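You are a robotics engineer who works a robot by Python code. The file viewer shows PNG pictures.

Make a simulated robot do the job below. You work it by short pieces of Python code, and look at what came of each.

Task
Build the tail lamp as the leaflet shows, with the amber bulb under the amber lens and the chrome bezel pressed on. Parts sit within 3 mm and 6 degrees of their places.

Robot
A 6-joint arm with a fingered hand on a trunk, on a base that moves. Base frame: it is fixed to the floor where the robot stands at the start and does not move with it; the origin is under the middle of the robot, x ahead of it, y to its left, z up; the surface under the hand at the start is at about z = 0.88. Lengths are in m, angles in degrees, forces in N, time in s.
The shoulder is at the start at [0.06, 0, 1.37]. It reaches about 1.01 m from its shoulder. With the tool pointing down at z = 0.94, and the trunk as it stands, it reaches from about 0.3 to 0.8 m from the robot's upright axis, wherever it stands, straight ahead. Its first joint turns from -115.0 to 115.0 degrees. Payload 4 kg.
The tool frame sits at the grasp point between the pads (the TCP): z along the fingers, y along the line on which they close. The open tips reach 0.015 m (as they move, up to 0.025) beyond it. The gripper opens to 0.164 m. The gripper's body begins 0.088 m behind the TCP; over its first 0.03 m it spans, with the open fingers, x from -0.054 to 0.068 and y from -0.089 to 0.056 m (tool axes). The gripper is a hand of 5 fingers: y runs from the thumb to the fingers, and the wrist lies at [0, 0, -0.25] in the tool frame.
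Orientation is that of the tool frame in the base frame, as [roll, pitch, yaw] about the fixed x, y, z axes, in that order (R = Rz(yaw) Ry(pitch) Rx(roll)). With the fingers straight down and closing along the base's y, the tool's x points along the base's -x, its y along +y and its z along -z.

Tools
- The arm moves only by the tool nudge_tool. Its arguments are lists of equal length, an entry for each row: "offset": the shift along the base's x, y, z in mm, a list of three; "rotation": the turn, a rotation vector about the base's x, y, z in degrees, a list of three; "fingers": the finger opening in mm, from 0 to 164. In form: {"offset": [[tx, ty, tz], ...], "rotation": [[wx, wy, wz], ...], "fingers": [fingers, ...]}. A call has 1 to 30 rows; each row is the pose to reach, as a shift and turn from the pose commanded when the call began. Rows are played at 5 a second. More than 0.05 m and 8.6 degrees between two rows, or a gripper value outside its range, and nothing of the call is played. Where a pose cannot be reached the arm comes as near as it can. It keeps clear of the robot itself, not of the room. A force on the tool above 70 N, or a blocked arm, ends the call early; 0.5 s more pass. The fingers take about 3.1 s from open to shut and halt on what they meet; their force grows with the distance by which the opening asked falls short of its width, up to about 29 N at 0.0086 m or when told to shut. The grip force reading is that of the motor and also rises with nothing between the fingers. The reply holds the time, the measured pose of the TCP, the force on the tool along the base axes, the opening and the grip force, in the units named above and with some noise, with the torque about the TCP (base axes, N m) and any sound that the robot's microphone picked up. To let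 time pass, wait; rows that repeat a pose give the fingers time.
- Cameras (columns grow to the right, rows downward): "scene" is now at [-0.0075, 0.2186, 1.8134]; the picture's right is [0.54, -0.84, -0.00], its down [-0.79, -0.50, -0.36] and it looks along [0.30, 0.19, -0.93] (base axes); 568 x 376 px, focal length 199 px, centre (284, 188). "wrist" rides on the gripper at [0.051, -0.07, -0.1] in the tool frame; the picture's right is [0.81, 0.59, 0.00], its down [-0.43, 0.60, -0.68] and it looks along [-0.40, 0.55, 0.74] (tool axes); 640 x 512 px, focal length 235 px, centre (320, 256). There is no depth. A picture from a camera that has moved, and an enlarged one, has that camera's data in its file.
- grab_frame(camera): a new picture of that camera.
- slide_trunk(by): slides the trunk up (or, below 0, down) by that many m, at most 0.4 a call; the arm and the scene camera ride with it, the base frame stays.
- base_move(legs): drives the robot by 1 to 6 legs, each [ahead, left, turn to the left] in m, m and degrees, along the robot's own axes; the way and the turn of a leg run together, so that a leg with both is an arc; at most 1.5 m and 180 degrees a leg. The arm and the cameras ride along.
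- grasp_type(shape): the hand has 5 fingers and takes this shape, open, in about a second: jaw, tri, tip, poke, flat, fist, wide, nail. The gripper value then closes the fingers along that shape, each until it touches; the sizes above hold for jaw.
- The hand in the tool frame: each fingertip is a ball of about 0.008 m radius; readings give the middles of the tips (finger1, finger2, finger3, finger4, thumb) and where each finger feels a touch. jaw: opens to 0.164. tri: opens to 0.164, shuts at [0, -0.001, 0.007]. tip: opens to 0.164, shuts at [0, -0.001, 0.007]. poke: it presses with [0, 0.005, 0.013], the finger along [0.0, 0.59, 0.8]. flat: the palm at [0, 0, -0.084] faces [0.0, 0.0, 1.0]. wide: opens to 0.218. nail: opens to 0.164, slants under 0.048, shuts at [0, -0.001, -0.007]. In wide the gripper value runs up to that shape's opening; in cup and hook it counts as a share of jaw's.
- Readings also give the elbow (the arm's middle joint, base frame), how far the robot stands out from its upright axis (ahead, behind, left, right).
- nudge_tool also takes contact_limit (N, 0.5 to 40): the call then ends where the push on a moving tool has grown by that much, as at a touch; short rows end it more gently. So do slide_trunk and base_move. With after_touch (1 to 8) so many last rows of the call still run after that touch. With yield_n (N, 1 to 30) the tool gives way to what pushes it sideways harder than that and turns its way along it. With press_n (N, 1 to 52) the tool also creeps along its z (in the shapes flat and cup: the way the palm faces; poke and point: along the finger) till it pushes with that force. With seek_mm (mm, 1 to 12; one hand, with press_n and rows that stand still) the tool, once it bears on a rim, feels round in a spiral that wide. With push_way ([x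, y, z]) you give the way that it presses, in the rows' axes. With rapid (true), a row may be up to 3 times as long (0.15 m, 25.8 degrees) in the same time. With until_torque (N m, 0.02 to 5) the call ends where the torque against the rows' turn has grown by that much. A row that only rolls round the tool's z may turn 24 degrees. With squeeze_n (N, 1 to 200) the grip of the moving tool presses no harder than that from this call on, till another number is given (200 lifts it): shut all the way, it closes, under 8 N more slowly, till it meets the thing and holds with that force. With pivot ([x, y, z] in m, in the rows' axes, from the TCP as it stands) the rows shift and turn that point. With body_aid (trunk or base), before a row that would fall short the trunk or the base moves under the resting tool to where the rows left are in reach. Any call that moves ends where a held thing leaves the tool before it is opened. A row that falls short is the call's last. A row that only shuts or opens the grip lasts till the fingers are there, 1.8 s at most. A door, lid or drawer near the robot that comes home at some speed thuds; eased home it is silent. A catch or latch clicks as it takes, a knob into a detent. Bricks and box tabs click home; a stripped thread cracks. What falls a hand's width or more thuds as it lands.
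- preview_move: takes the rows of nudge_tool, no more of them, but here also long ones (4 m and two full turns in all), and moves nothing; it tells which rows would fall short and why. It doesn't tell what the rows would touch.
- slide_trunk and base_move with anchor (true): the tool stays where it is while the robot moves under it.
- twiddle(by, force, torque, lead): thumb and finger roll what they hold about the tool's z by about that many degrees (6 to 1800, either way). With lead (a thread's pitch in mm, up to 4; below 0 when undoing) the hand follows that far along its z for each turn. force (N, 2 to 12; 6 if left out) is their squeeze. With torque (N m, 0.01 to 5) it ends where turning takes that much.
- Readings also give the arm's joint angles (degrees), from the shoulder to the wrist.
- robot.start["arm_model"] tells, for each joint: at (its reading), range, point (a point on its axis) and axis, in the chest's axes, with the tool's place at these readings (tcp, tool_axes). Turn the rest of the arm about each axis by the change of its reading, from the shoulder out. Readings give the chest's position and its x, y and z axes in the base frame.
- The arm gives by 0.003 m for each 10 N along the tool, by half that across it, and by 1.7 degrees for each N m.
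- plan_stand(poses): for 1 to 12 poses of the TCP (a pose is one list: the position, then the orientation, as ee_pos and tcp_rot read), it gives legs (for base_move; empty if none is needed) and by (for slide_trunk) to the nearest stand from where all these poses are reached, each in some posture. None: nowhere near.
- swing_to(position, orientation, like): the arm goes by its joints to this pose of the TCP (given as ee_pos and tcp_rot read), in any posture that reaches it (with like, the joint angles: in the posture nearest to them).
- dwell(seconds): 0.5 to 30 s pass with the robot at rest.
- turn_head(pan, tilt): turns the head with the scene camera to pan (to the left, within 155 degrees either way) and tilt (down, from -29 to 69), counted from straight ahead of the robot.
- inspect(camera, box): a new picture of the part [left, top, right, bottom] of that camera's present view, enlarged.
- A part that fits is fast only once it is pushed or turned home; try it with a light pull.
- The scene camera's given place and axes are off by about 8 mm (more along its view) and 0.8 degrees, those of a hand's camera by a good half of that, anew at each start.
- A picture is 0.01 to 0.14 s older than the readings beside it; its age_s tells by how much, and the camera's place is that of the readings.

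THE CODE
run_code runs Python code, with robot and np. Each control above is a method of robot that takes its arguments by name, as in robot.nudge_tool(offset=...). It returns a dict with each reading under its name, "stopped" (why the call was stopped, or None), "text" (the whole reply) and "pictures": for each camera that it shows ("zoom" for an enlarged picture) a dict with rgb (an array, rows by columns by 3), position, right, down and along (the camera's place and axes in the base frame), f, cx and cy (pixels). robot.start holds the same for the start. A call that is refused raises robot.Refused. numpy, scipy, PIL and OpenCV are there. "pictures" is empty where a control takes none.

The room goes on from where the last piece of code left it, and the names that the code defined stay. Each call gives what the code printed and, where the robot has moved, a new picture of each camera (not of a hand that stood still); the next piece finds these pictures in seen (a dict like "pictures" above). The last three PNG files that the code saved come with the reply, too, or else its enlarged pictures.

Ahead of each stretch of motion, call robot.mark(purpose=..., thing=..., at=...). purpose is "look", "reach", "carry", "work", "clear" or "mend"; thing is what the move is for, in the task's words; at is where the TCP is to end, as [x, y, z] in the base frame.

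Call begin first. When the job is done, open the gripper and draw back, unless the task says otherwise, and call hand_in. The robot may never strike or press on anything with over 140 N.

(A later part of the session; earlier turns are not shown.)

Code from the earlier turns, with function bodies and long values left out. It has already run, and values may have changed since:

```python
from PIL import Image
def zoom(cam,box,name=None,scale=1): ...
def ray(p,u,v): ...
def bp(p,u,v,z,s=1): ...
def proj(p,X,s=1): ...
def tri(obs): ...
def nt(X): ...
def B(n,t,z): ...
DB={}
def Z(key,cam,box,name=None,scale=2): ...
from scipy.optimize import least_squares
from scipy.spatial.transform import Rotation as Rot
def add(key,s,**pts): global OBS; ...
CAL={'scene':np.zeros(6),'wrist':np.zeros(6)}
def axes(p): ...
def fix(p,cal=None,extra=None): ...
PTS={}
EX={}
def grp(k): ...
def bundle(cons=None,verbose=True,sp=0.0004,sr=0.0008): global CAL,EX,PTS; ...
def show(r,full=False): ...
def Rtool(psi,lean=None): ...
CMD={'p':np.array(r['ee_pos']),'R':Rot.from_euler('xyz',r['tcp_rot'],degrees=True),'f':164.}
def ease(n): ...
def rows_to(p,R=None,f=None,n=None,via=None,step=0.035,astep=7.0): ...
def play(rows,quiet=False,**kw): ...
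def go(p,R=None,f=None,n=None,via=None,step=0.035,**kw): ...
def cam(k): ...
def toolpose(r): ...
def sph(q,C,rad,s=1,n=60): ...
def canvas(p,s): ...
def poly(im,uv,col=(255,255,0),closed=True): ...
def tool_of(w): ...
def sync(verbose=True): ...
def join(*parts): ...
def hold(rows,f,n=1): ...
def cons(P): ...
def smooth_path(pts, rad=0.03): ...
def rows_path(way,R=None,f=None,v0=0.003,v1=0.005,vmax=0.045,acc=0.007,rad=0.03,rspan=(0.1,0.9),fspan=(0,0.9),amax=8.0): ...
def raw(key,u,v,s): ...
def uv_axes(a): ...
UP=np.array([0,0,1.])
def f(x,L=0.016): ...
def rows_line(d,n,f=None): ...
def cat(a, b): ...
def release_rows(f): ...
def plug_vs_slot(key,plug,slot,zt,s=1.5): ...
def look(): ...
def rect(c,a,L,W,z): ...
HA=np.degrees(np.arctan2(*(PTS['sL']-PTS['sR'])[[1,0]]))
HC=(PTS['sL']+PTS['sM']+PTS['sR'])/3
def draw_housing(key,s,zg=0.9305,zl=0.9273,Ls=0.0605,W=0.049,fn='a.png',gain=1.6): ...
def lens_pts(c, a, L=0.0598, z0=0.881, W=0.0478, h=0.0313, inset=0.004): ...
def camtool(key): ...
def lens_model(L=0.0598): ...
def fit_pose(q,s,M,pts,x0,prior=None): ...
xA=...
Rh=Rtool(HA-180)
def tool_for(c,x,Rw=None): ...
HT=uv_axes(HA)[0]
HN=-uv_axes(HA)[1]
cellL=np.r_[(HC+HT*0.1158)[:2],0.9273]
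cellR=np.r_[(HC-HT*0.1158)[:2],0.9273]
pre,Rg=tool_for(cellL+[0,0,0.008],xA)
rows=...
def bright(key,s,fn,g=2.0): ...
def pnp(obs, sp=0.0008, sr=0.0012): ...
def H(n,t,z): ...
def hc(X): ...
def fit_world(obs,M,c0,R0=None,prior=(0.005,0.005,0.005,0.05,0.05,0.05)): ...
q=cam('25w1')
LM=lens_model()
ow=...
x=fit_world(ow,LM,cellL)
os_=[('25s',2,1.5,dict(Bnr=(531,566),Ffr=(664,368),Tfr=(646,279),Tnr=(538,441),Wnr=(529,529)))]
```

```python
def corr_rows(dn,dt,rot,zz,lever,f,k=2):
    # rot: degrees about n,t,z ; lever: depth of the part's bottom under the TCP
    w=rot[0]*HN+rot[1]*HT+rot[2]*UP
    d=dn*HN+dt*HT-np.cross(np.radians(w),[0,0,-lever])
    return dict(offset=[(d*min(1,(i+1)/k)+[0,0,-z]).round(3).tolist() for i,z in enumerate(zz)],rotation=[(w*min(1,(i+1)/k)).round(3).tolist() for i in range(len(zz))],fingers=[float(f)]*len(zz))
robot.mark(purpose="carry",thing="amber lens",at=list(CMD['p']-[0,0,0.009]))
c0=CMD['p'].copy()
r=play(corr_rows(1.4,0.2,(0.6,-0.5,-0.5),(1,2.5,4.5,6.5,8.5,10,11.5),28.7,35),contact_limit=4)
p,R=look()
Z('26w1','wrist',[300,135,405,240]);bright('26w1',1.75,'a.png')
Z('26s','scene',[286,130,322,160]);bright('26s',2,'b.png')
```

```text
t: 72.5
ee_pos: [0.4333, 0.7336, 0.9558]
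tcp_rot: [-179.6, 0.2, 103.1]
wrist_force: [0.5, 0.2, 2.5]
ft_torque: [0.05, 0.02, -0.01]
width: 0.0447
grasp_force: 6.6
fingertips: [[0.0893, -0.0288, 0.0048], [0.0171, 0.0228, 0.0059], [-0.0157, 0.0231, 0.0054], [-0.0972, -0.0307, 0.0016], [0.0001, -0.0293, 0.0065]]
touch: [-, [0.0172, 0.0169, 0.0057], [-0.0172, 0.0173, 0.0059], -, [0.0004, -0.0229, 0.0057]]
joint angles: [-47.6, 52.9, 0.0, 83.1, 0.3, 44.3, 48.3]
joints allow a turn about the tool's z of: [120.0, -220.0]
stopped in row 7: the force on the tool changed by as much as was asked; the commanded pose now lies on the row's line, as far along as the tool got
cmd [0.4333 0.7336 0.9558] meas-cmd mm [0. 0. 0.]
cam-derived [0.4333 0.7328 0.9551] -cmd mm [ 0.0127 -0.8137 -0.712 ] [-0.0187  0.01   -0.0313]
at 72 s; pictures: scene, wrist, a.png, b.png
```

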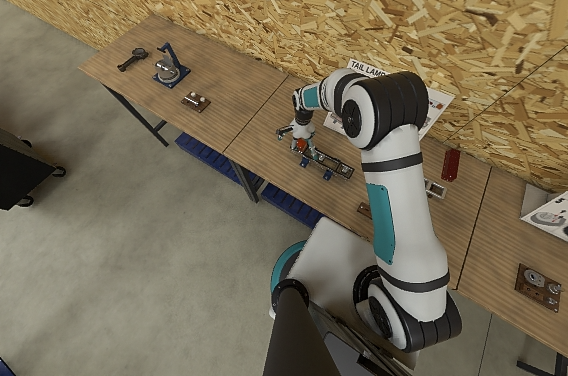

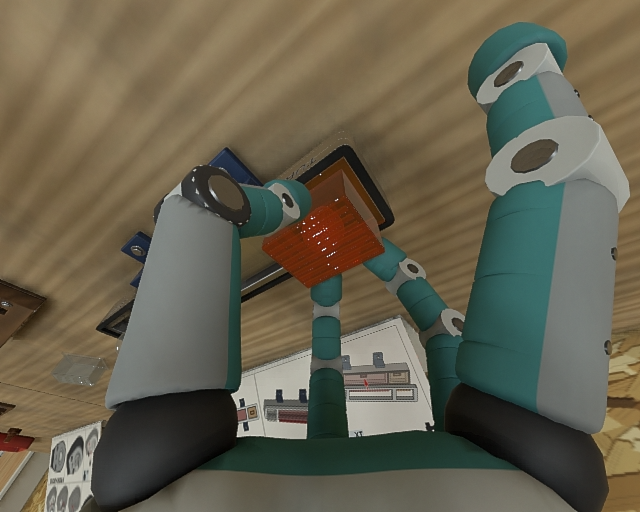

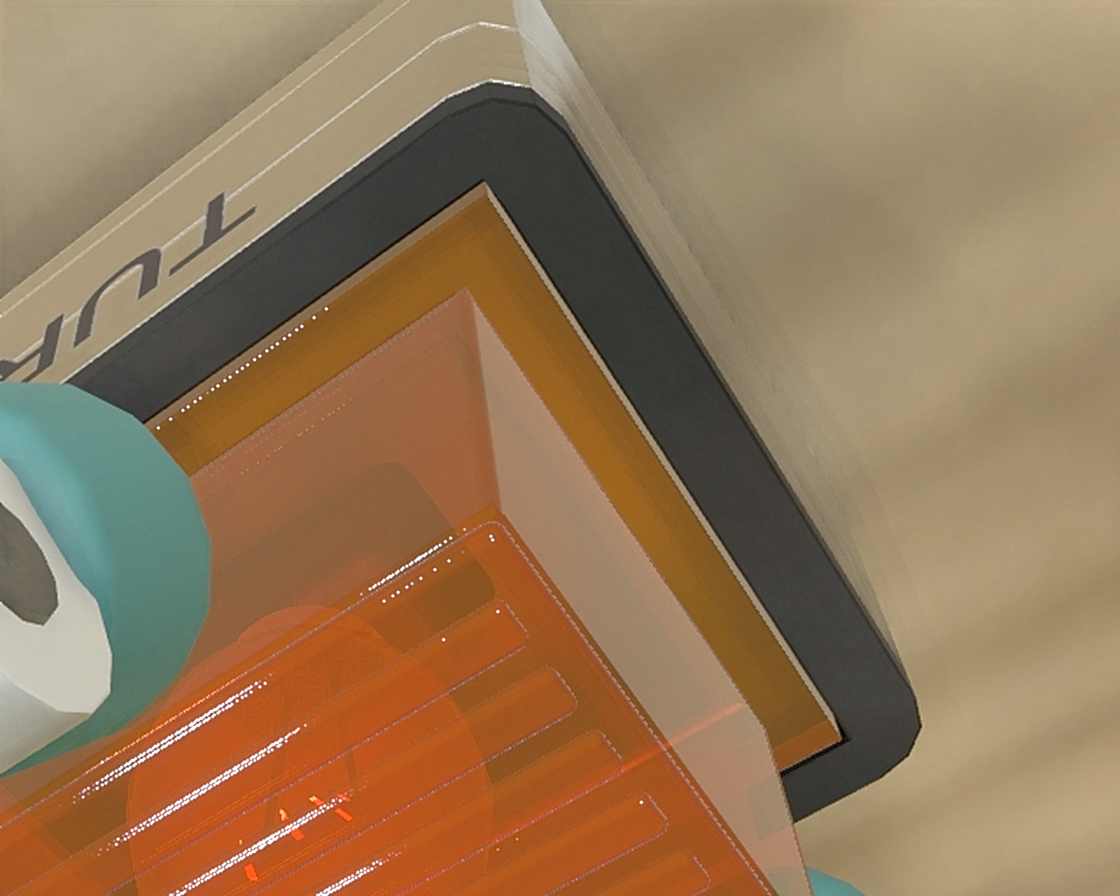

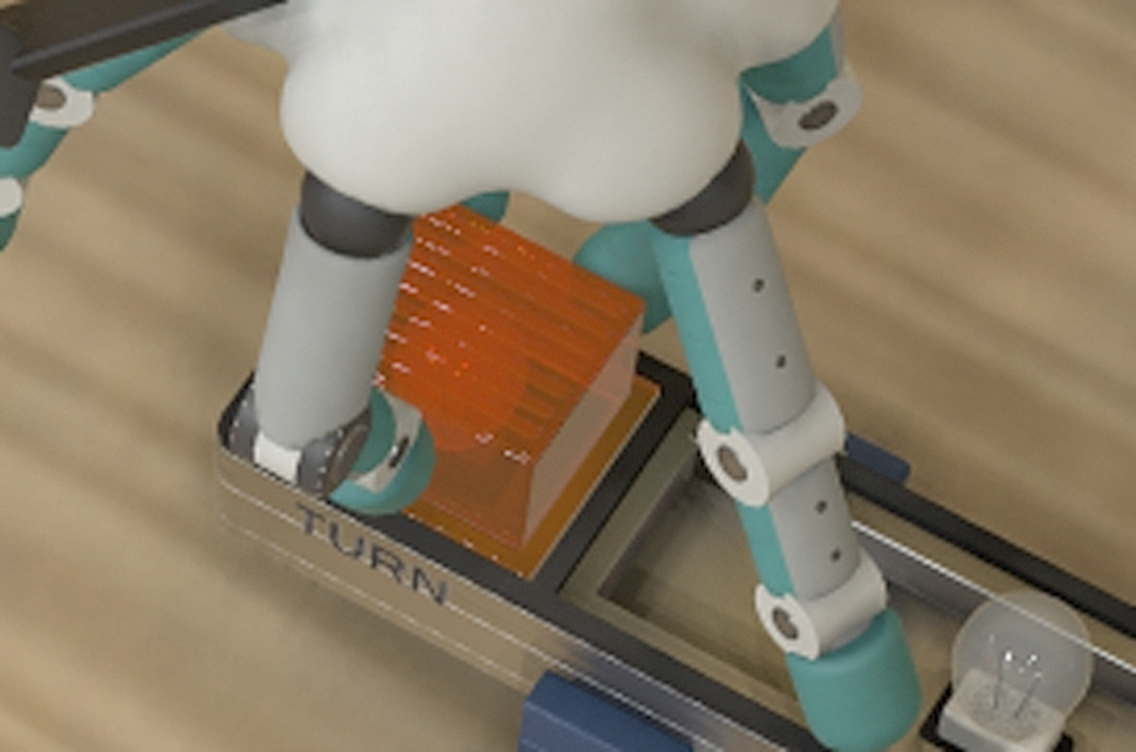

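```python
robot.mark(purpose="work",thing="amber lens",at=list(CMD['p']-[0,0,0.001]))
CMD['p']=np.array([0.4333,0.7333,0.9550])
r=play(dict(offset=[[0,0,-1.5],[0,0,-3.0]],rotation=[[0,0,0]]*2,fingers=[35]*2))
p,R=look()
Z('27w1','wrist',[300,135,405,240]);bright('27w1',1.75,'a.png')
```

```text
t: 73.1
ee_pos: [0.4344, 0.7339, 0.9542]
tcp_rot: [-179.6, 0.2, 103.0]
wrist_force: [-1.0, -0.3, 6.6]
ft_torque: [-0.01, 0.01, 0.0]
width: 0.045
grasp_force: 6.8
fingertips: [[0.0893, -0.0288, 0.0048], [0.0171, 0.0228, 0.0059], [-0.0178, 0.0232, 0.006], [-0.0972, -0.0307, 0.0016], [0.0001, -0.0293, 0.0065]]
touch: [-, [0.0176, 0.0159, 0.0062], [-0.0166, 0.017, 0.0059], -, [-0.0002, -0.0235, 0.006]]
joint angles: [-47.6, 53.1, 0.0, 83.0, 0.3, 44.2, 48.3]
joints allow a turn about the tool's z of: [120.0, -220.0]
cmd [0.4333 0.7333 0.952 ] meas-cmd mm [1.1 0.6 2.2]
cam-derived [0.4329 0.7334 0.9539] -cmd mm [-0.3521  0.0722  1.8998] [-0.0134 -0.0729 -0.0481]
at 73 s; pictures: scene, wrist, a.png
```

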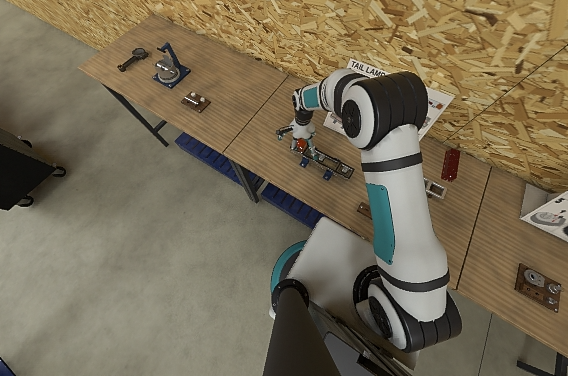

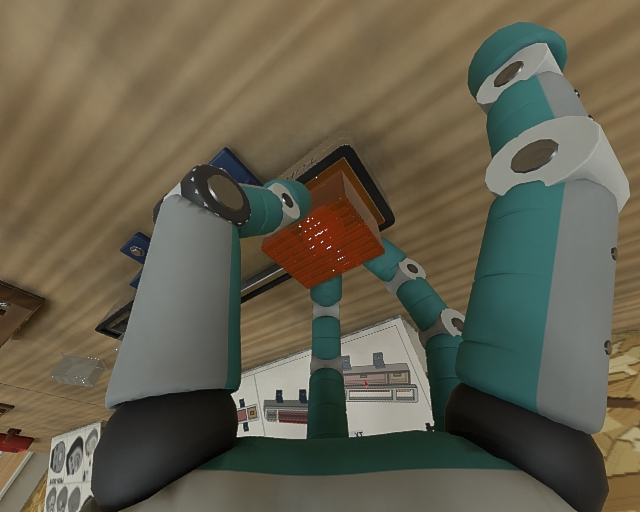

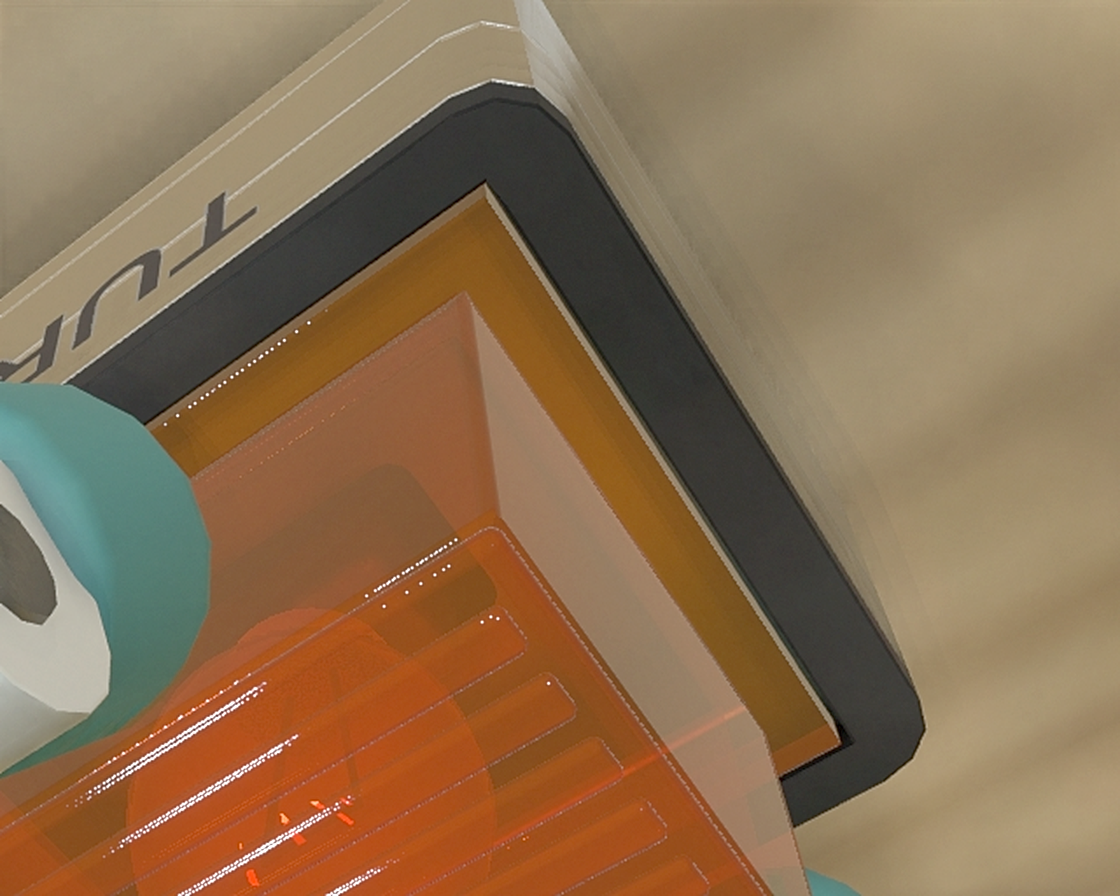

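```python
robot.mark(purpose="clear",thing="amber lens",at=list(CMD['p']+[0,0,0.04]))
r=play(dict(offset=[[0,0,1.8]]*2,rotation=[[0,0,0]]*2,fingers=[48,66]),quiet=True);print(r['width'],r['wrist_force'],r['stopped'])
CC_=np.array([0.5761,0.2302,0.881]);CA=46.2
Rc=Rtool(CA-180)
gC=np.r_[(CC_+Rc.apply([0,0.0025,0]))[:2],0.9085]
robot.mark(purpose="reach",thing="clear lens",at=list(gC))
rows=rows_path([np.r_[CMD['p'][:2],1.012],np.r_[gC[:2],0.995],gC],Rc,68,v0=0.006,v1=0.003,acc=0.007,rad=0.03,rspan=(0.15,0.8))
print(np.array(rows['offset']).round(0).tolist(),robot.preview_move(**rows)['text'])
r=play(rows)
p,R=look()
Z('28wa','wrist',[255,150,415,300]);bright('28wa',1.5,'a.png')
Z('28s','scene',[286,130,360,186],'b.png',2)
```

```text
0.0667 [-0.4, 0.1, 1.0] None
[[0.0, 0.0, 6.0], [0.0, 0.0, 18.0], [1.0, -2.0, 37.0], [6.0, -22.0, 50.0], [15.0, -53.0, 55.0], [26.0, -90.0, 55.0], [38.0, -131.0, 54.0], [49.0, -172.0, 52.0], [61.0, -213.0, 51.0], [73.0, -254.0, 50.0], [85.0, -295.0, 48.0], [96.0, -336.0, 47.0], [108.0, -377.0, 45.0], [120.0, -418.0, 44.0], [132.0, -459.0, 40.0], [141.0, -492.0, 30.0], [145.0, -505.0, 6.0], [145.0, -505.0, -17.0], [145.0, -505.0, -33.0], [145.0, -505.0, -42.0], [145.0, -505.0, -45.0]] every row is in reach
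fingertips at the last pose, as now bent (base frame): [[0.63, 0.334, 0.919], [0.619, 0.223, 0.903], [0.585, 0.189, 0.902], [0.476, 0.175, 0.917], [0.549, 0.257, 0.903]]
t: 79.2
ee_pos: [0.5789, 0.228, 0.9111]
tcp_rot: [179.8, -0.2, 46.0]
wrist_force: [0.2, -0.2, -0.7]
ft_torque: [0.01, -0.01, 0.0]
width: 0.0684
grasp_force: 0.0
fingertips: [[0.1098, -0.0349, -0.0079], [0.0235, 0.0338, 0.0059], [-0.0248, 0.0342, 0.0065], [-0.1108, -0.0366, -0.0105], [0.0002, -0.0424, 0.0049]]
joint angles: [9.3, 41.4, 0.0, 118.9, 0.2, 19.3, 48.6]
joints allow a turn about the tool's z of: [120.0, -220.0]
cmd [0.5779 0.2285 0.9085] meas-cmd mm [ 0.996 -0.47   2.6  ]
cam-derived [0.5773 0.2278 0.9105] -cmd mm [-0.5726 -0.6646  2.0409] [ 0.0145 -0.2339 -0.3005]
at 79 s; pictures: scene, wrist, a.png, b.png
```

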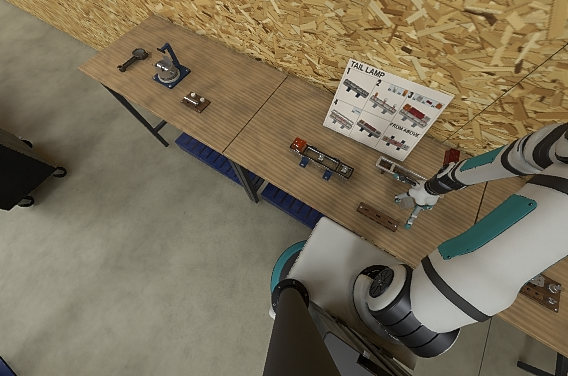

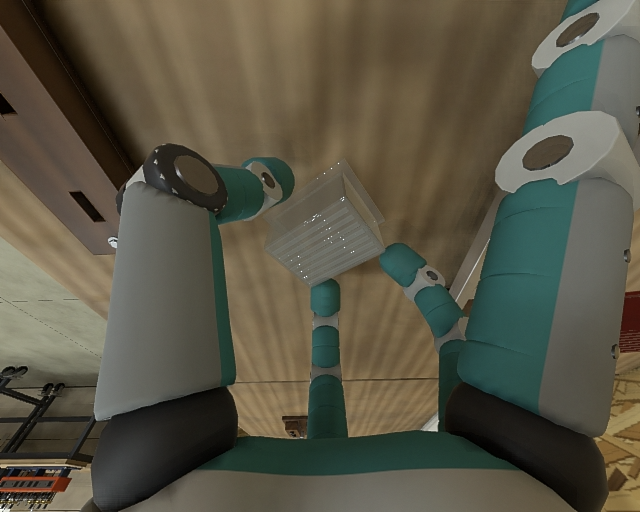

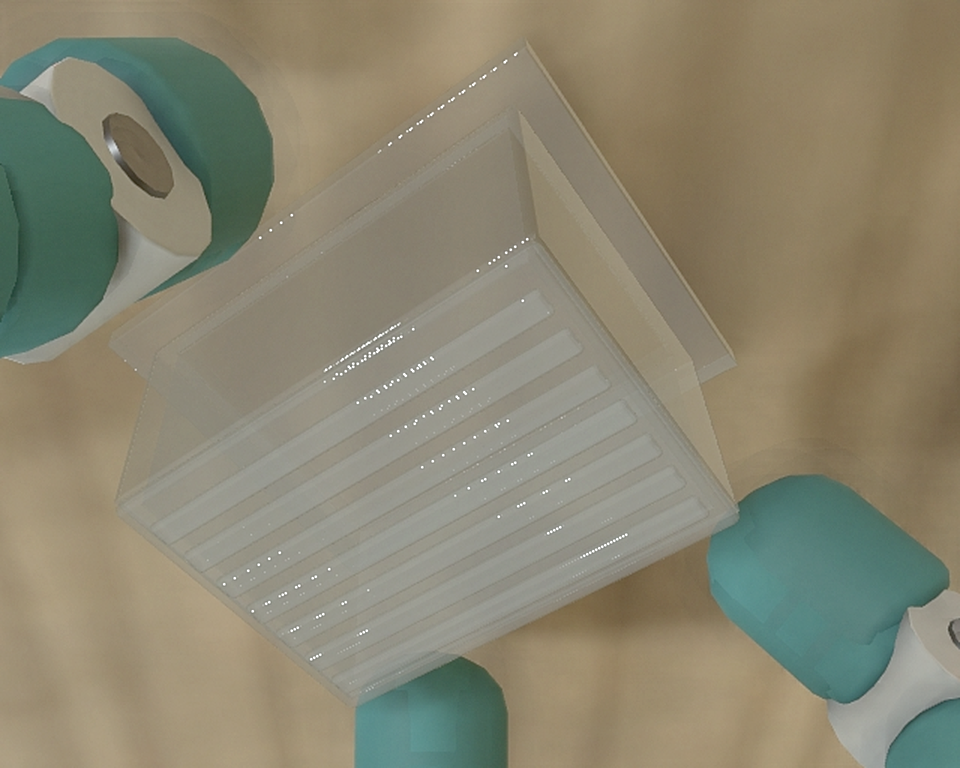

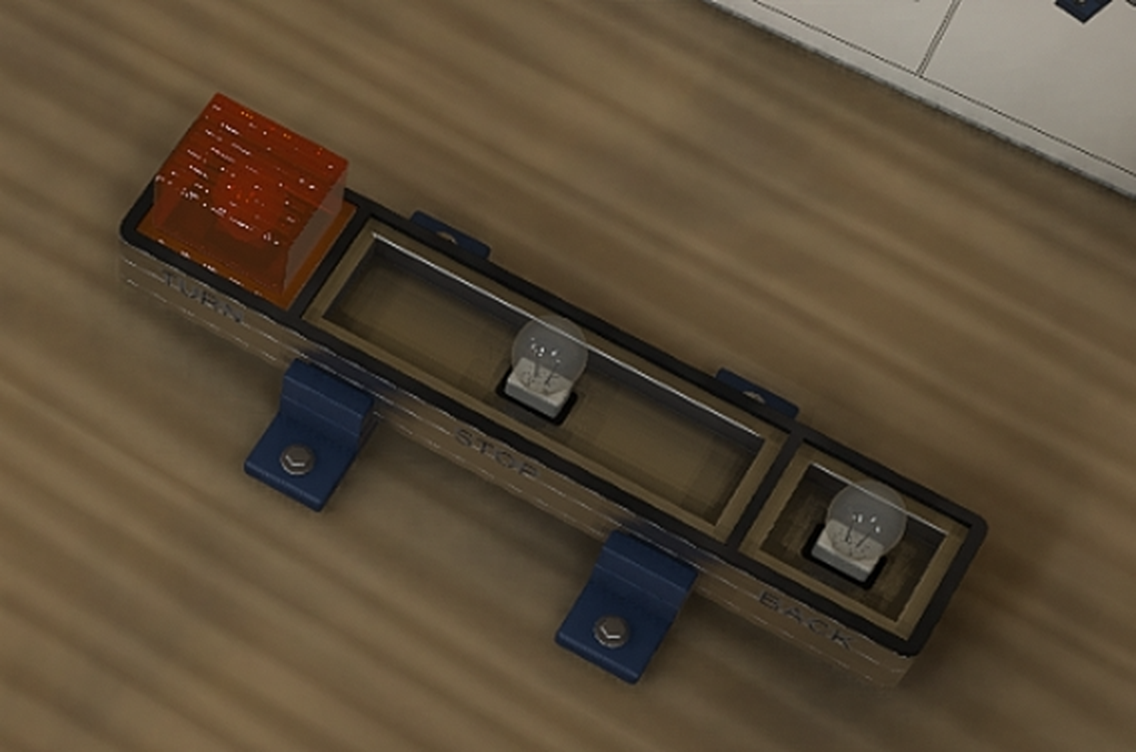

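```python
CMD['p']=CMD['p']+np.array([0.2,-0.3,1.6])/1000
x=fit_pose(camtool('28wa'),1.5,LM,dict(Tnl=(537,237),Tfl=(740,518),Tfr=(353,707),Tnr=(116,505),Bnl=(527,39),Fnr=(108,344),Ffl=(736,366),Wnl=(517,107)),np.array([0,-0.003,0.028,0,0,0]))
r=play(dict(offset=[[0,0,0]]*3,rotation=[[0,0,0]]*3,fingers=[50,42,35]),squeeze_n=7)
Z('29wa','wrist',[255,150,415,300]);bright('29wa',1.5,'a.png')
```

```text
pose mm [-0.7963 -0.6271 30.1047] deg [-0.4908 -0.3151 -0.5389] res [ 1.6  0.8  0.6 -1.8 -3.6 -0.4 -1.4  1.9 -1.2  2.4  3.8  0.5  0.2  0.7
 -0.2 -4.1]
t: 81.3
ee_pos: [0.5789, 0.2281, 0.9114]
tcp_rot: [179.8, -0.3, 46.0]
wrist_force: [0.6, 0.7, -0.2]
mean force: [0.01, -0.02, -0.11]
ft_torque: [-0.01, 0.02, -0.01]
width: 0.0454
grasp_force: 7.9
fingertips: [[0.0979, -0.0311, 0.002], [0.0159, 0.0236, 0.0063], [-0.0163, 0.023, 0.0058], [-0.1006, -0.0328, -0.0015], [-0.0002, -0.0283, 0.0057]]
touch: [-, [0.0164, 0.0166, 0.0065], [-0.0163, 0.0173, 0.0056], -, [-0.0001, -0.0233, 0.0057]]
joint angles: [9.3, 41.3, 0.0, 118.9, 0.2, 19.3, 48.6]
joints allow a turn about the tool's z of: [120.0, -220.0]
cmd [0.5781 0.2282 0.9101] meas-cmd mm [ 0.796 -0.07   1.3  ]
at 81 s; pictures: scene, wrist, a.png
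```

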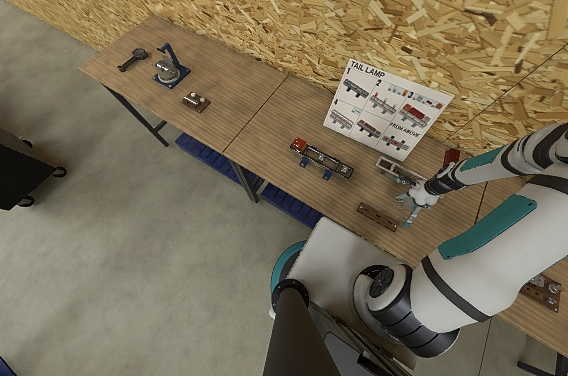

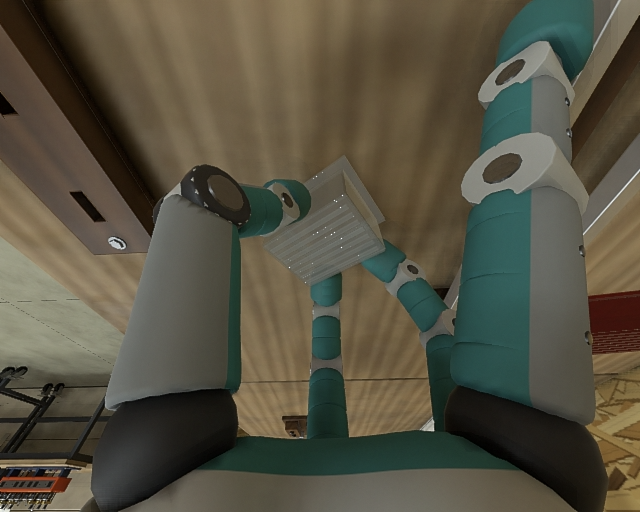

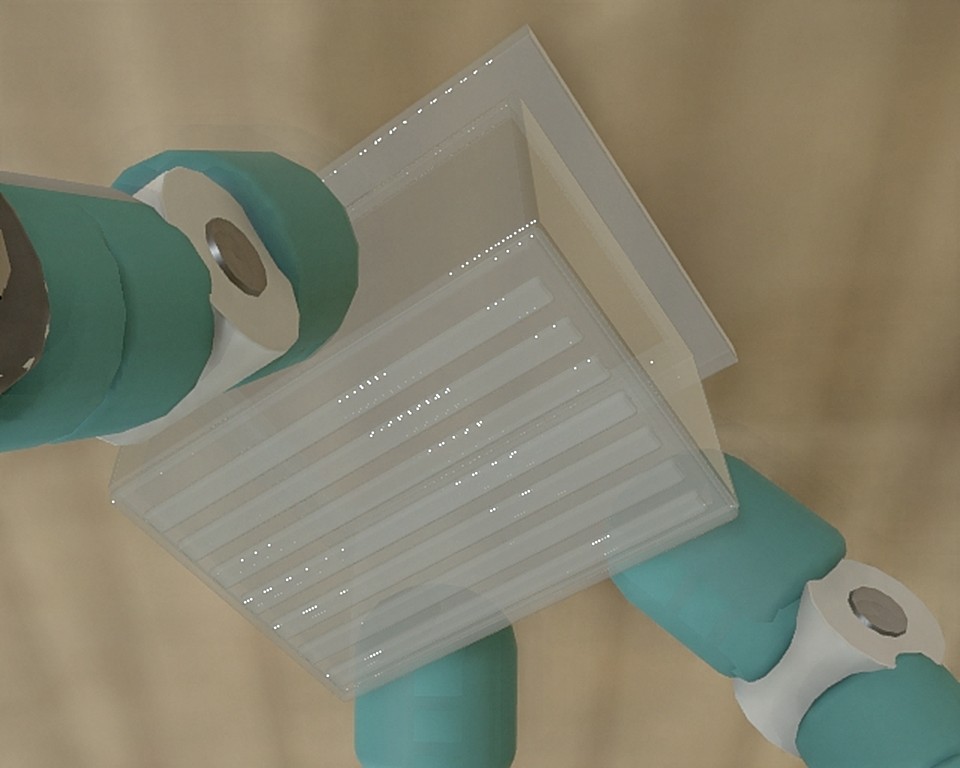

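```python
xC=fit_pose(camtool('29wa'),1.5,LM,dict(Tnl=(537,222),Tfl=(740,514),Tfr=(347,702),Tnr=(109,498),Bnl=(528,24),Ffl=(739,360),Wnl=(520,97)),x)
xC[3:5]*=0.4
pre,Rg=tool_for(cellR+[0,0,0.0075]-HN*0.0003,xC)
rows=rows_path([np.r_[CMD['p'][:2],1.014],np.r_[pre[:2],1.014],pre],Rg,35,v0=0.003,v1=0.003,acc=0.006,rad=0.022,rspan=(0.15,0.8))
print(np.array(rows['offset']).round(0).tolist(),pre)
robot.mark(purpose="carry",thing="clear lens",at=list(pre-[0,0,0.0075]))
r=play(rows)
p,R=look()
Z('30wa','wrist',[235,130,425,310]);bright('30wa',1.75,'a.png')
Z('30w1','wrist',[300,135,405,240]);bright('30w1',1.75,'b.png')
Z('30s','scene',[324,152,360,182]);bright('30s',2,'c.png')
```

```text
pose mm [ 0.0847 -1.817  29.4706] deg [-1.0266  0.0677 -0.471 ] res [ 0.2  2.5  2.3 -2.8 -1.2  0.2 -0.6 -1.3 -0.2  4.9  1.1  1.7 -1.6 -5.6]
[[0.0, 0.0, 2.0], [0.0, 0.0, 10.0], [0.0, 0.0, 22.0], [0.0, 0.0, 39.0], [0.0, 0.0, 61.0], [-0.0, 1.0, 88.0], [-9.0, 27.0, 101.0], [-20.0, 62.0, 104.0], [-31.0, 97.0, 104.0], [-43.0, 131.0, 104.0], [-54.0, 166.0, 104.0], [-65.0, 201.0, 104.0], [-75.0, 231.0, 104.0], [-83.0, 256.0, 101.0], [-90.0, 275.0, 92.0], [-91.0, 279.0, 76.0], [-91.0, 279.0, 64.0], [-91.0, 279.0, 57.0], [-91.0, 279.0, 54.0]] [0.4871 0.5076 0.9643]
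t: 85.4
ee_pos: [0.4868, 0.5089, 0.9628]
tcp_rot: [-179.7, 0.1, 102.9]
wrist_force: [0.2, 0.1, -1.0]
ft_torque: [0.01, 0.0, 0.05]
width: 0.0428
grasp_force: 6.7
fingertips: [[0.0951, -0.0313, 0.0028], [0.0175, 0.0231, 0.0052], [-0.0176, 0.0231, 0.0059], [-0.1006, -0.0336, 0.0005], [-0.0002, -0.0283, 0.0057]]
touch: [-, [0.017, 0.0162, 0.0065], [-0.0174, 0.0161, 0.0061], -, [0.0, -0.0243, 0.0061]]
joint angles: [-28.4, 36.3, 0.0, 115.1, 0.4, 28.7, 29.2]
joints allow a turn about the tool's z of: [140.0, -200.0]
cmd [0.4871 0.5076 0.9643] meas-cmd mm [-0.314  1.263 -1.457]
cam-derived [0.487  0.5088 0.9636] -cmd mm [-0.1101  1.2056 -0.6369] [ 0.021  -0.222  -0.3162]
at 85 s; pictures: scene, wrist, a.png, b.png, c.png
```

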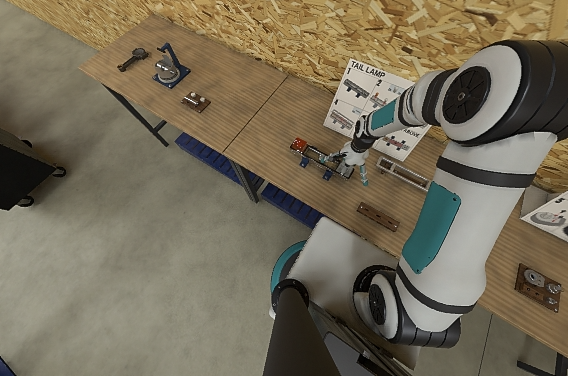

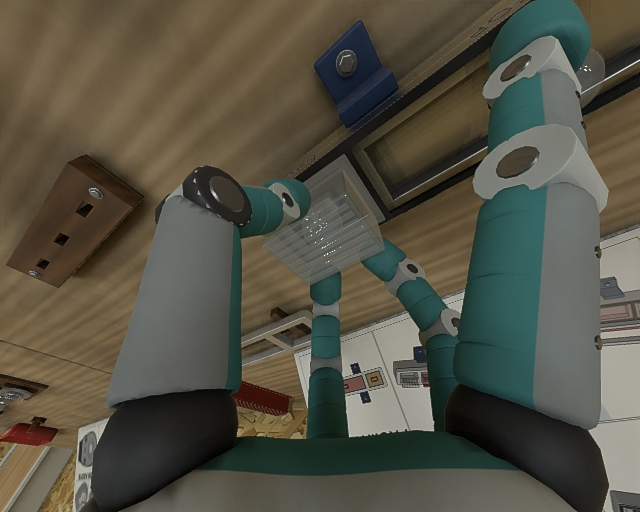

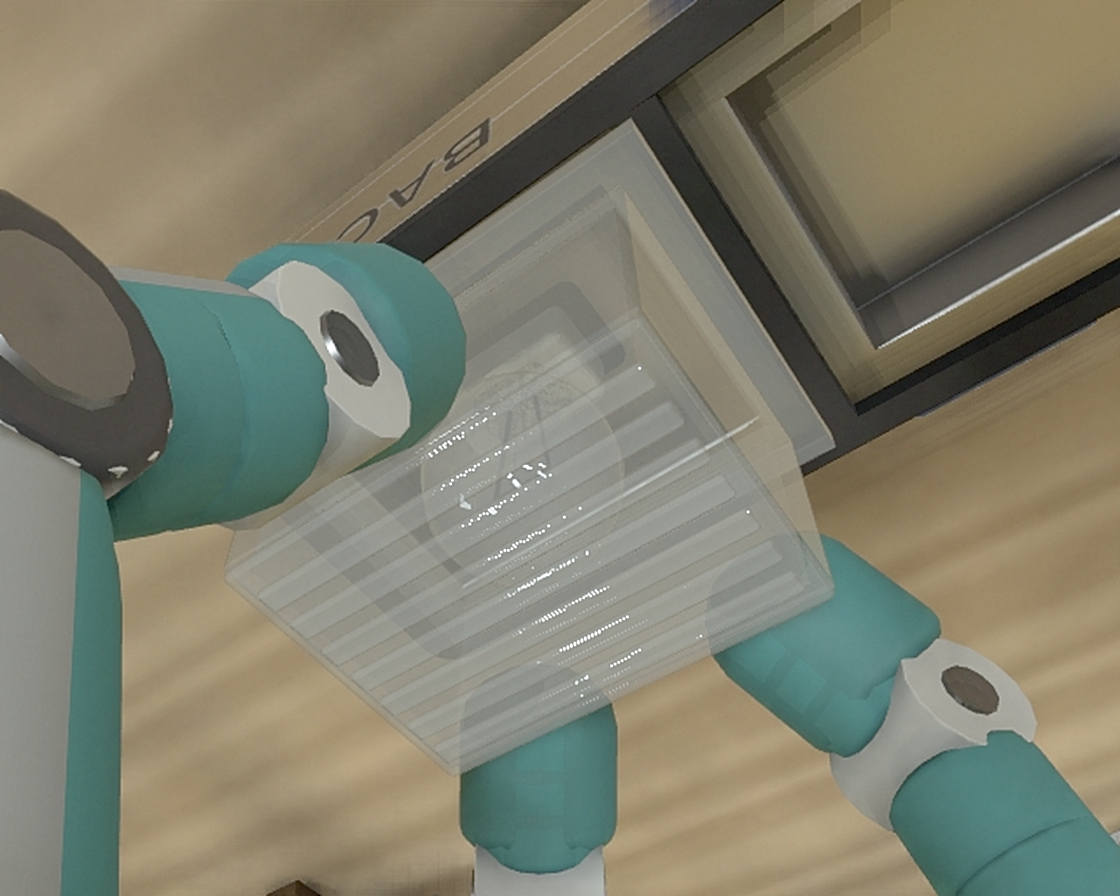

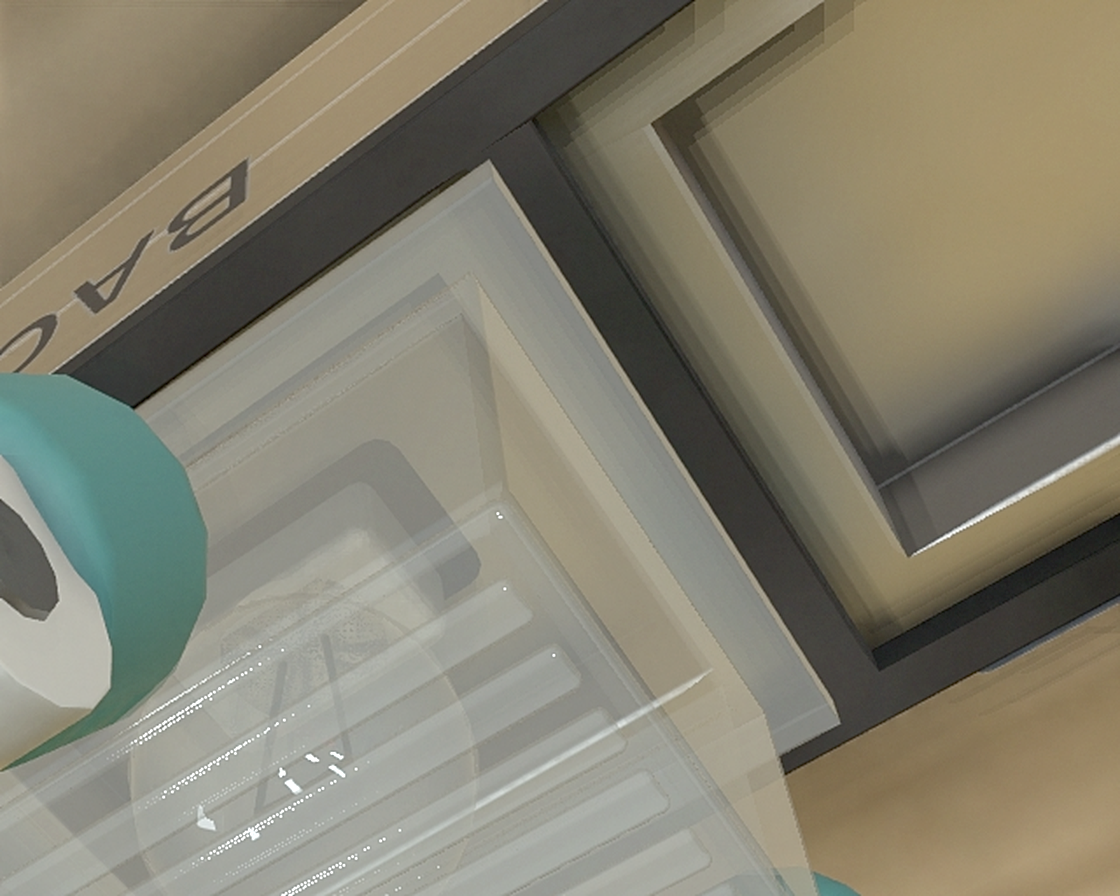

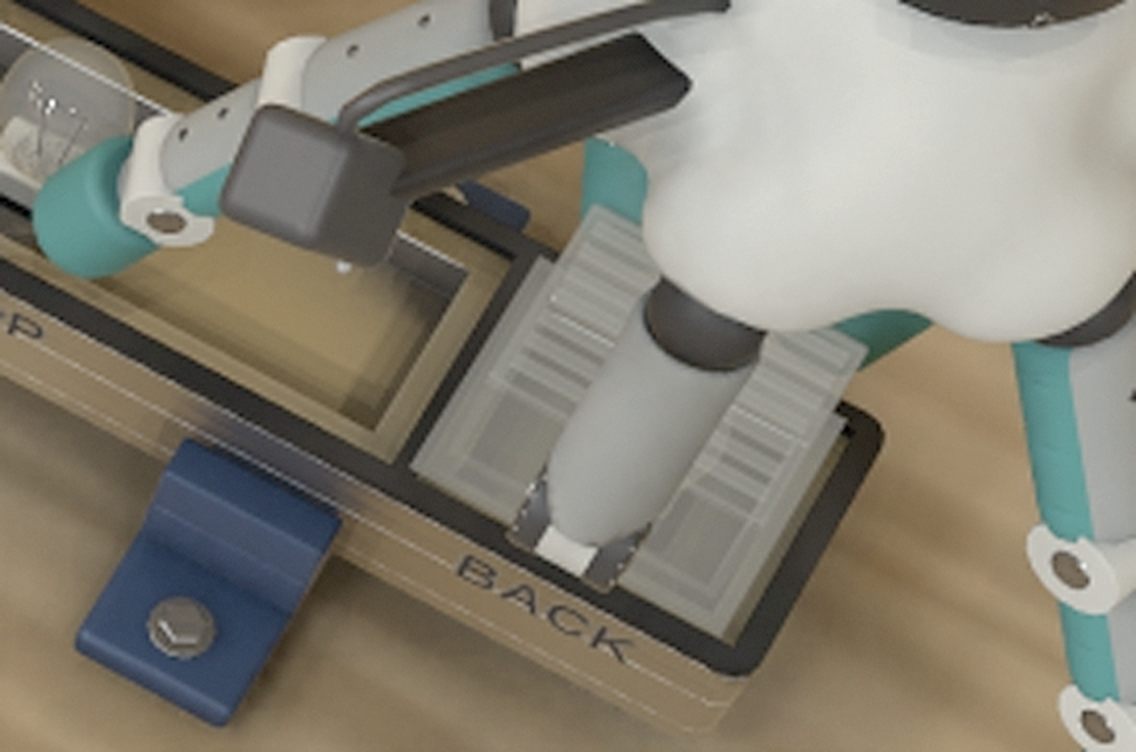

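```python
pnp([('30w1',1.75,H(-19.2,-75.0,0.9272),(650,124)),('30w1',1.75,H(19.2,-75.0,0.9272),(912,555)),('30w1',1.75,H(-19.2,-91.0,0.9272),(438,273)),('30w1',1.75,H(19.2,-91.0,0.9272),(712,672))])
for uv in ((533,118),(880,670)): print('gasket M',hc(bp(cam('30w1'),*uv,0.9305,1.75)))
ow=[('30w1',1.75,1.0,dict(Bnl=(489,160),Ffl=(841,723),Wnl=(474,273))),('30wa',1.75,1.5,dict(Tnl=(640,313),Tfl=(836,593),Tfr=(456,777),Tnr=(225,576)))]
x=fit_world(ow,LM,cellR)
pnp([('30s',2,H(19.2,-75,0.9272),(468,272)),('30s',2,H(-19.2,-75,0.9272),(374,431)),('30s',2,PTS['boltNR'],(181,626))],sp=0.001)
os_=[('30s',2,1.5,dict(Bnl=(411,468),Ffl=(537,256),Tfl=(594,204),Tfr=(869,350),Bnr=(720,636),Ffr=(846,421)))]
x2=fit_world(ow+os_,LM,cellR)
for uv in ((735,645),(857,424),(411,468)): print('gasket scene',hc(bp(cam('30s'),*uv,0.9305,2)))
```

```text
extra [-1.133   0.3814  0.3175] [ 0.0205 -0.0088 -0.0184] res [-0.6 -0.9 -1.6  2.6  0.2 -0.6  2.2 -1. ]
gasket M [-24.8825 -80.4016 930.5   ]
gasket M [ 24.3175 -80.5074 930.5   ]
offset n,t,z mm [-1.6489  2.088   6.8223] rot about n,t,z [ 0.2029 -0.4812 -0.5082] res [ 0.4  2.8  0.4 -0.8 -0.2 -2.   0.1 -0.1  0.9 -0.5 -1.3 -0.3 -1.1  0.3]
extra [-0.1136 -0.1996  0.3503] [-0.0036 -0.0139 -0.0162] res [ 1.3 -1.2 -0.9  1.1 -0.4  0.2]
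offset n,t,z mm [-1.6413  2.0596  6.6632] rot about n,t,z [ 0.3275 -0.4233 -0.5473] res [ 0.4  2.9 -0.  -1.  -0.3 -2.  -0.1  0.1  0.5 -0.5 -1.5 -0.7 -1.2  0.
 -0.5 -0.8  0.3 -0.5 -0.7 -0.7 -0.  -0.5 -0.1 -0.4 -0.1 -0.8]
gasket scene [ -24.4077 -146.6169  930.5   ]
gasket scene [  25.4817 -146.2531  930.5   ]
gasket scene [-23.5738 -83.9705 930.5   ]
at 85 s; pictures: none, as the robot has not moved
```

```python
c0=CMD['p'].copy();R0=CMD['R']
rows=corr_rows(1.4,-2.1,(-0.3,0.4,0.5),(0.3,1.2,3,5,6.8,8.2,9.5),29.5,35)
r=play(rows,contact_limit=5)
p,R=look()
Z('31w1','wrist',[300,135,405,240]);bright('31w1',1.75,'a.png')
Z('31s','scene',[324,152,360,182]);bright('31s',2,'b.png')
```

```text
t: 87.4
ee_pos: [0.4888, 0.5068, 0.957]
tcp_rot: [-179.3, 0.5, 103.5]
wrist_force: [-0.7, 0.9, 2.2]
ft_torque: [-0.03, -0.02, -0.02]
width: 0.0427
grasp_force: 7.1
fingertips: [[0.0951, -0.0313, 0.0028], [0.0175, 0.0231, 0.0052], [-0.0169, 0.0219, 0.005], [-0.1006, -0.0336, 0.0005], [-0.0002, -0.0283, 0.0057]]
touch: [-, [0.0172, 0.0163, 0.0059], [-0.0163, 0.0157, 0.0061], -, [-0.0003, -0.0239, 0.0061]]
joint angles: [-28.1, 37.2, 0.0, 114.4, 0.2, 29.1, 28.4]
joints allow a turn about the tool's z of: [140.0, -200.0]
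stopped in row 7: the force on the tool changed by as much as was asked; the commanded pose now lies on the row's line, as far along as the tool got
cmd [0.4888 0.5068 0.957 ] meas-cmd mm [0. 0. 0.]
cam-derived [0.4895 0.5075 0.9583] -cmd mm [0.6989 0.7201 1.3399] [0.0664 0.0859 0.0888]
at 87 s; pictures: scene, wrist, a.png, b.png
```

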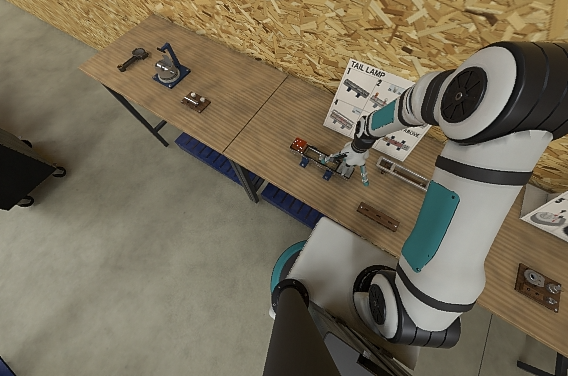

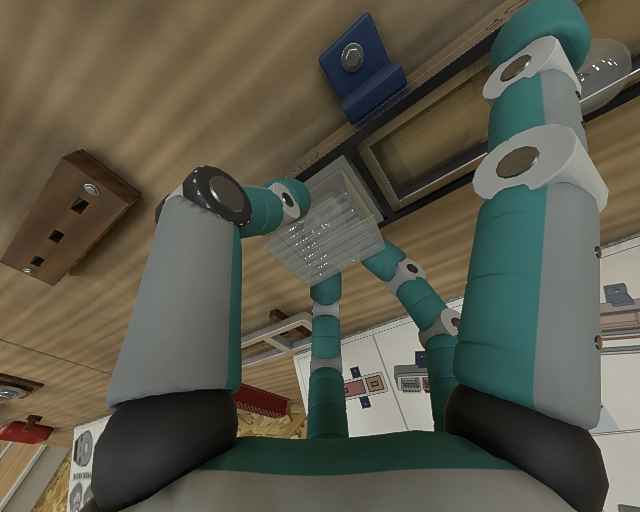

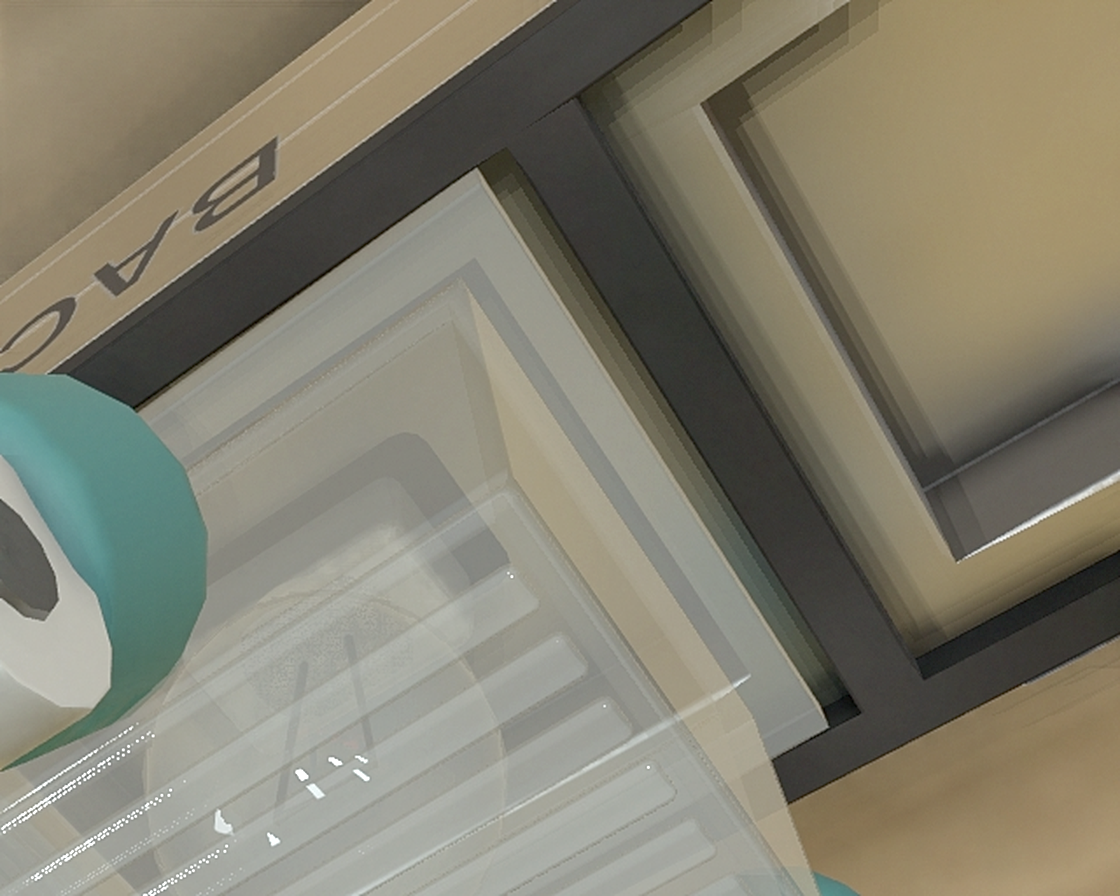

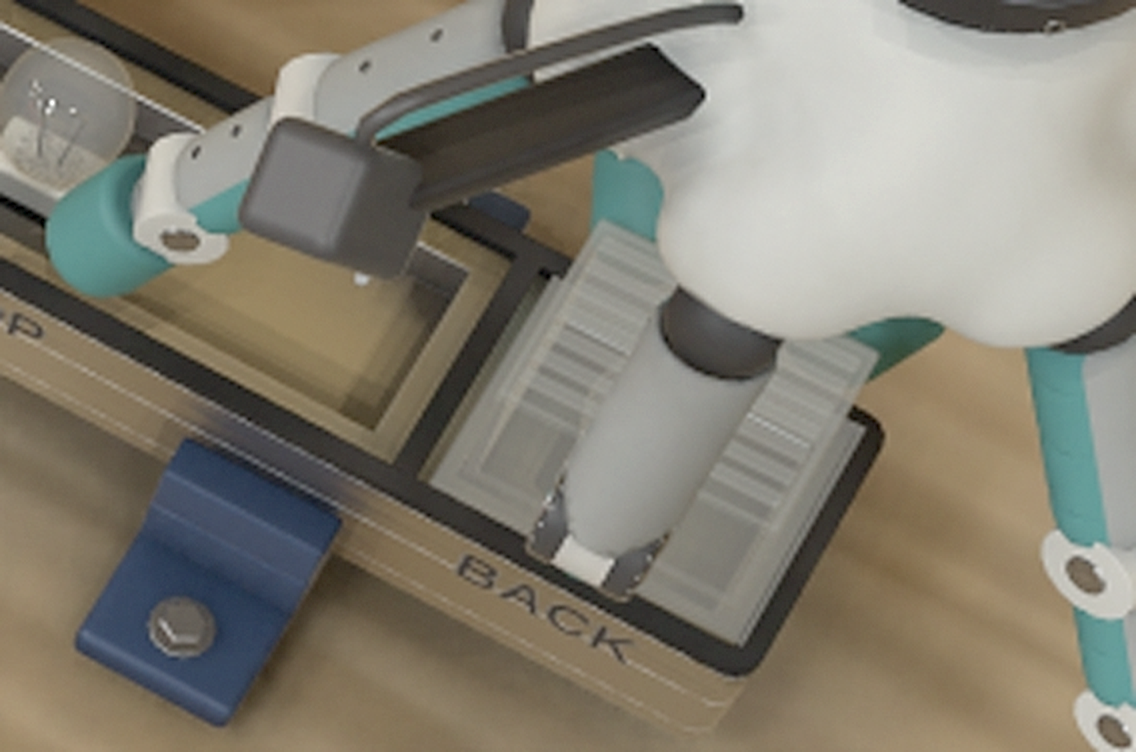

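```python
Z('31wa','wrist',[235,130,425,310]);bright('31wa',1.75,'a.png')
pnp([('31w1',1.75,H(-19.2,-75.0,0.9272),(699,103)),('31w1',1.75,H(19.2,-75.0,0.9272),(959,561)),('31w1',1.75,H(-19.2,-91.0,0.9272),(474,259)),('31w1',1.75,H(19.2,-91.0,0.9272),(750,678))])
for uv in ((509,146),(861,713)): print('gasket R',hc(bp(cam('31w1'),*uv,0.9305,1.75)))
pnp([('31s',2,H(19.2,-75,0.9272),(468,272)),('31s',2,H(-19.2,-75,0.9272),(374,431)),('31s',2,PTS['boltNR'],(181,626))],sp=0.001)
ow=[('31w1',1.75,1.0,dict(Bnl=(478,168),Ffl=(829,727),Wnl=(464,280)))]
os_=[('31s',2,1.5,dict(Bnl=(430,482),Ffl=(552,276),Tfl=(603,221),Tfr=(880,356),Bnr=(741,645),Ffr=(866,428)))]
x2=fit_world(ow+os_,LM,cellR)
```

```text
extra [-1.1876 -0.5271  0.783 ] [ 0.011  -0.0192 -0.0656] res [-0.3 -0.3 -1.4  2.5  0.3 -1.6  1.4 -0.3]
gasket R [-24.7723 -85.2392 930.5   ]
gasket R [ 24.3288 -85.4039 930.5   ]
extra [-0.0581 -0.2241  0.3709] [-0.005  -0.0183 -0.0177] res [ 1.3 -1.2 -0.9  1.1 -0.4  0.2]
offset n,t,z mm [-0.3813 -1.833   2.9514] rot about n,t,z [-1.8076  0.261  -0.142 ] res [ 0.2  2.2 -0.1  0.1 -0.5 -2.1 -1.   0.5 -0.  -0.8 -0.5 -1.4  0.6 -0.
 -0.   0.1 -0.9  0.5]
at 87 s; pictures: a.png
```

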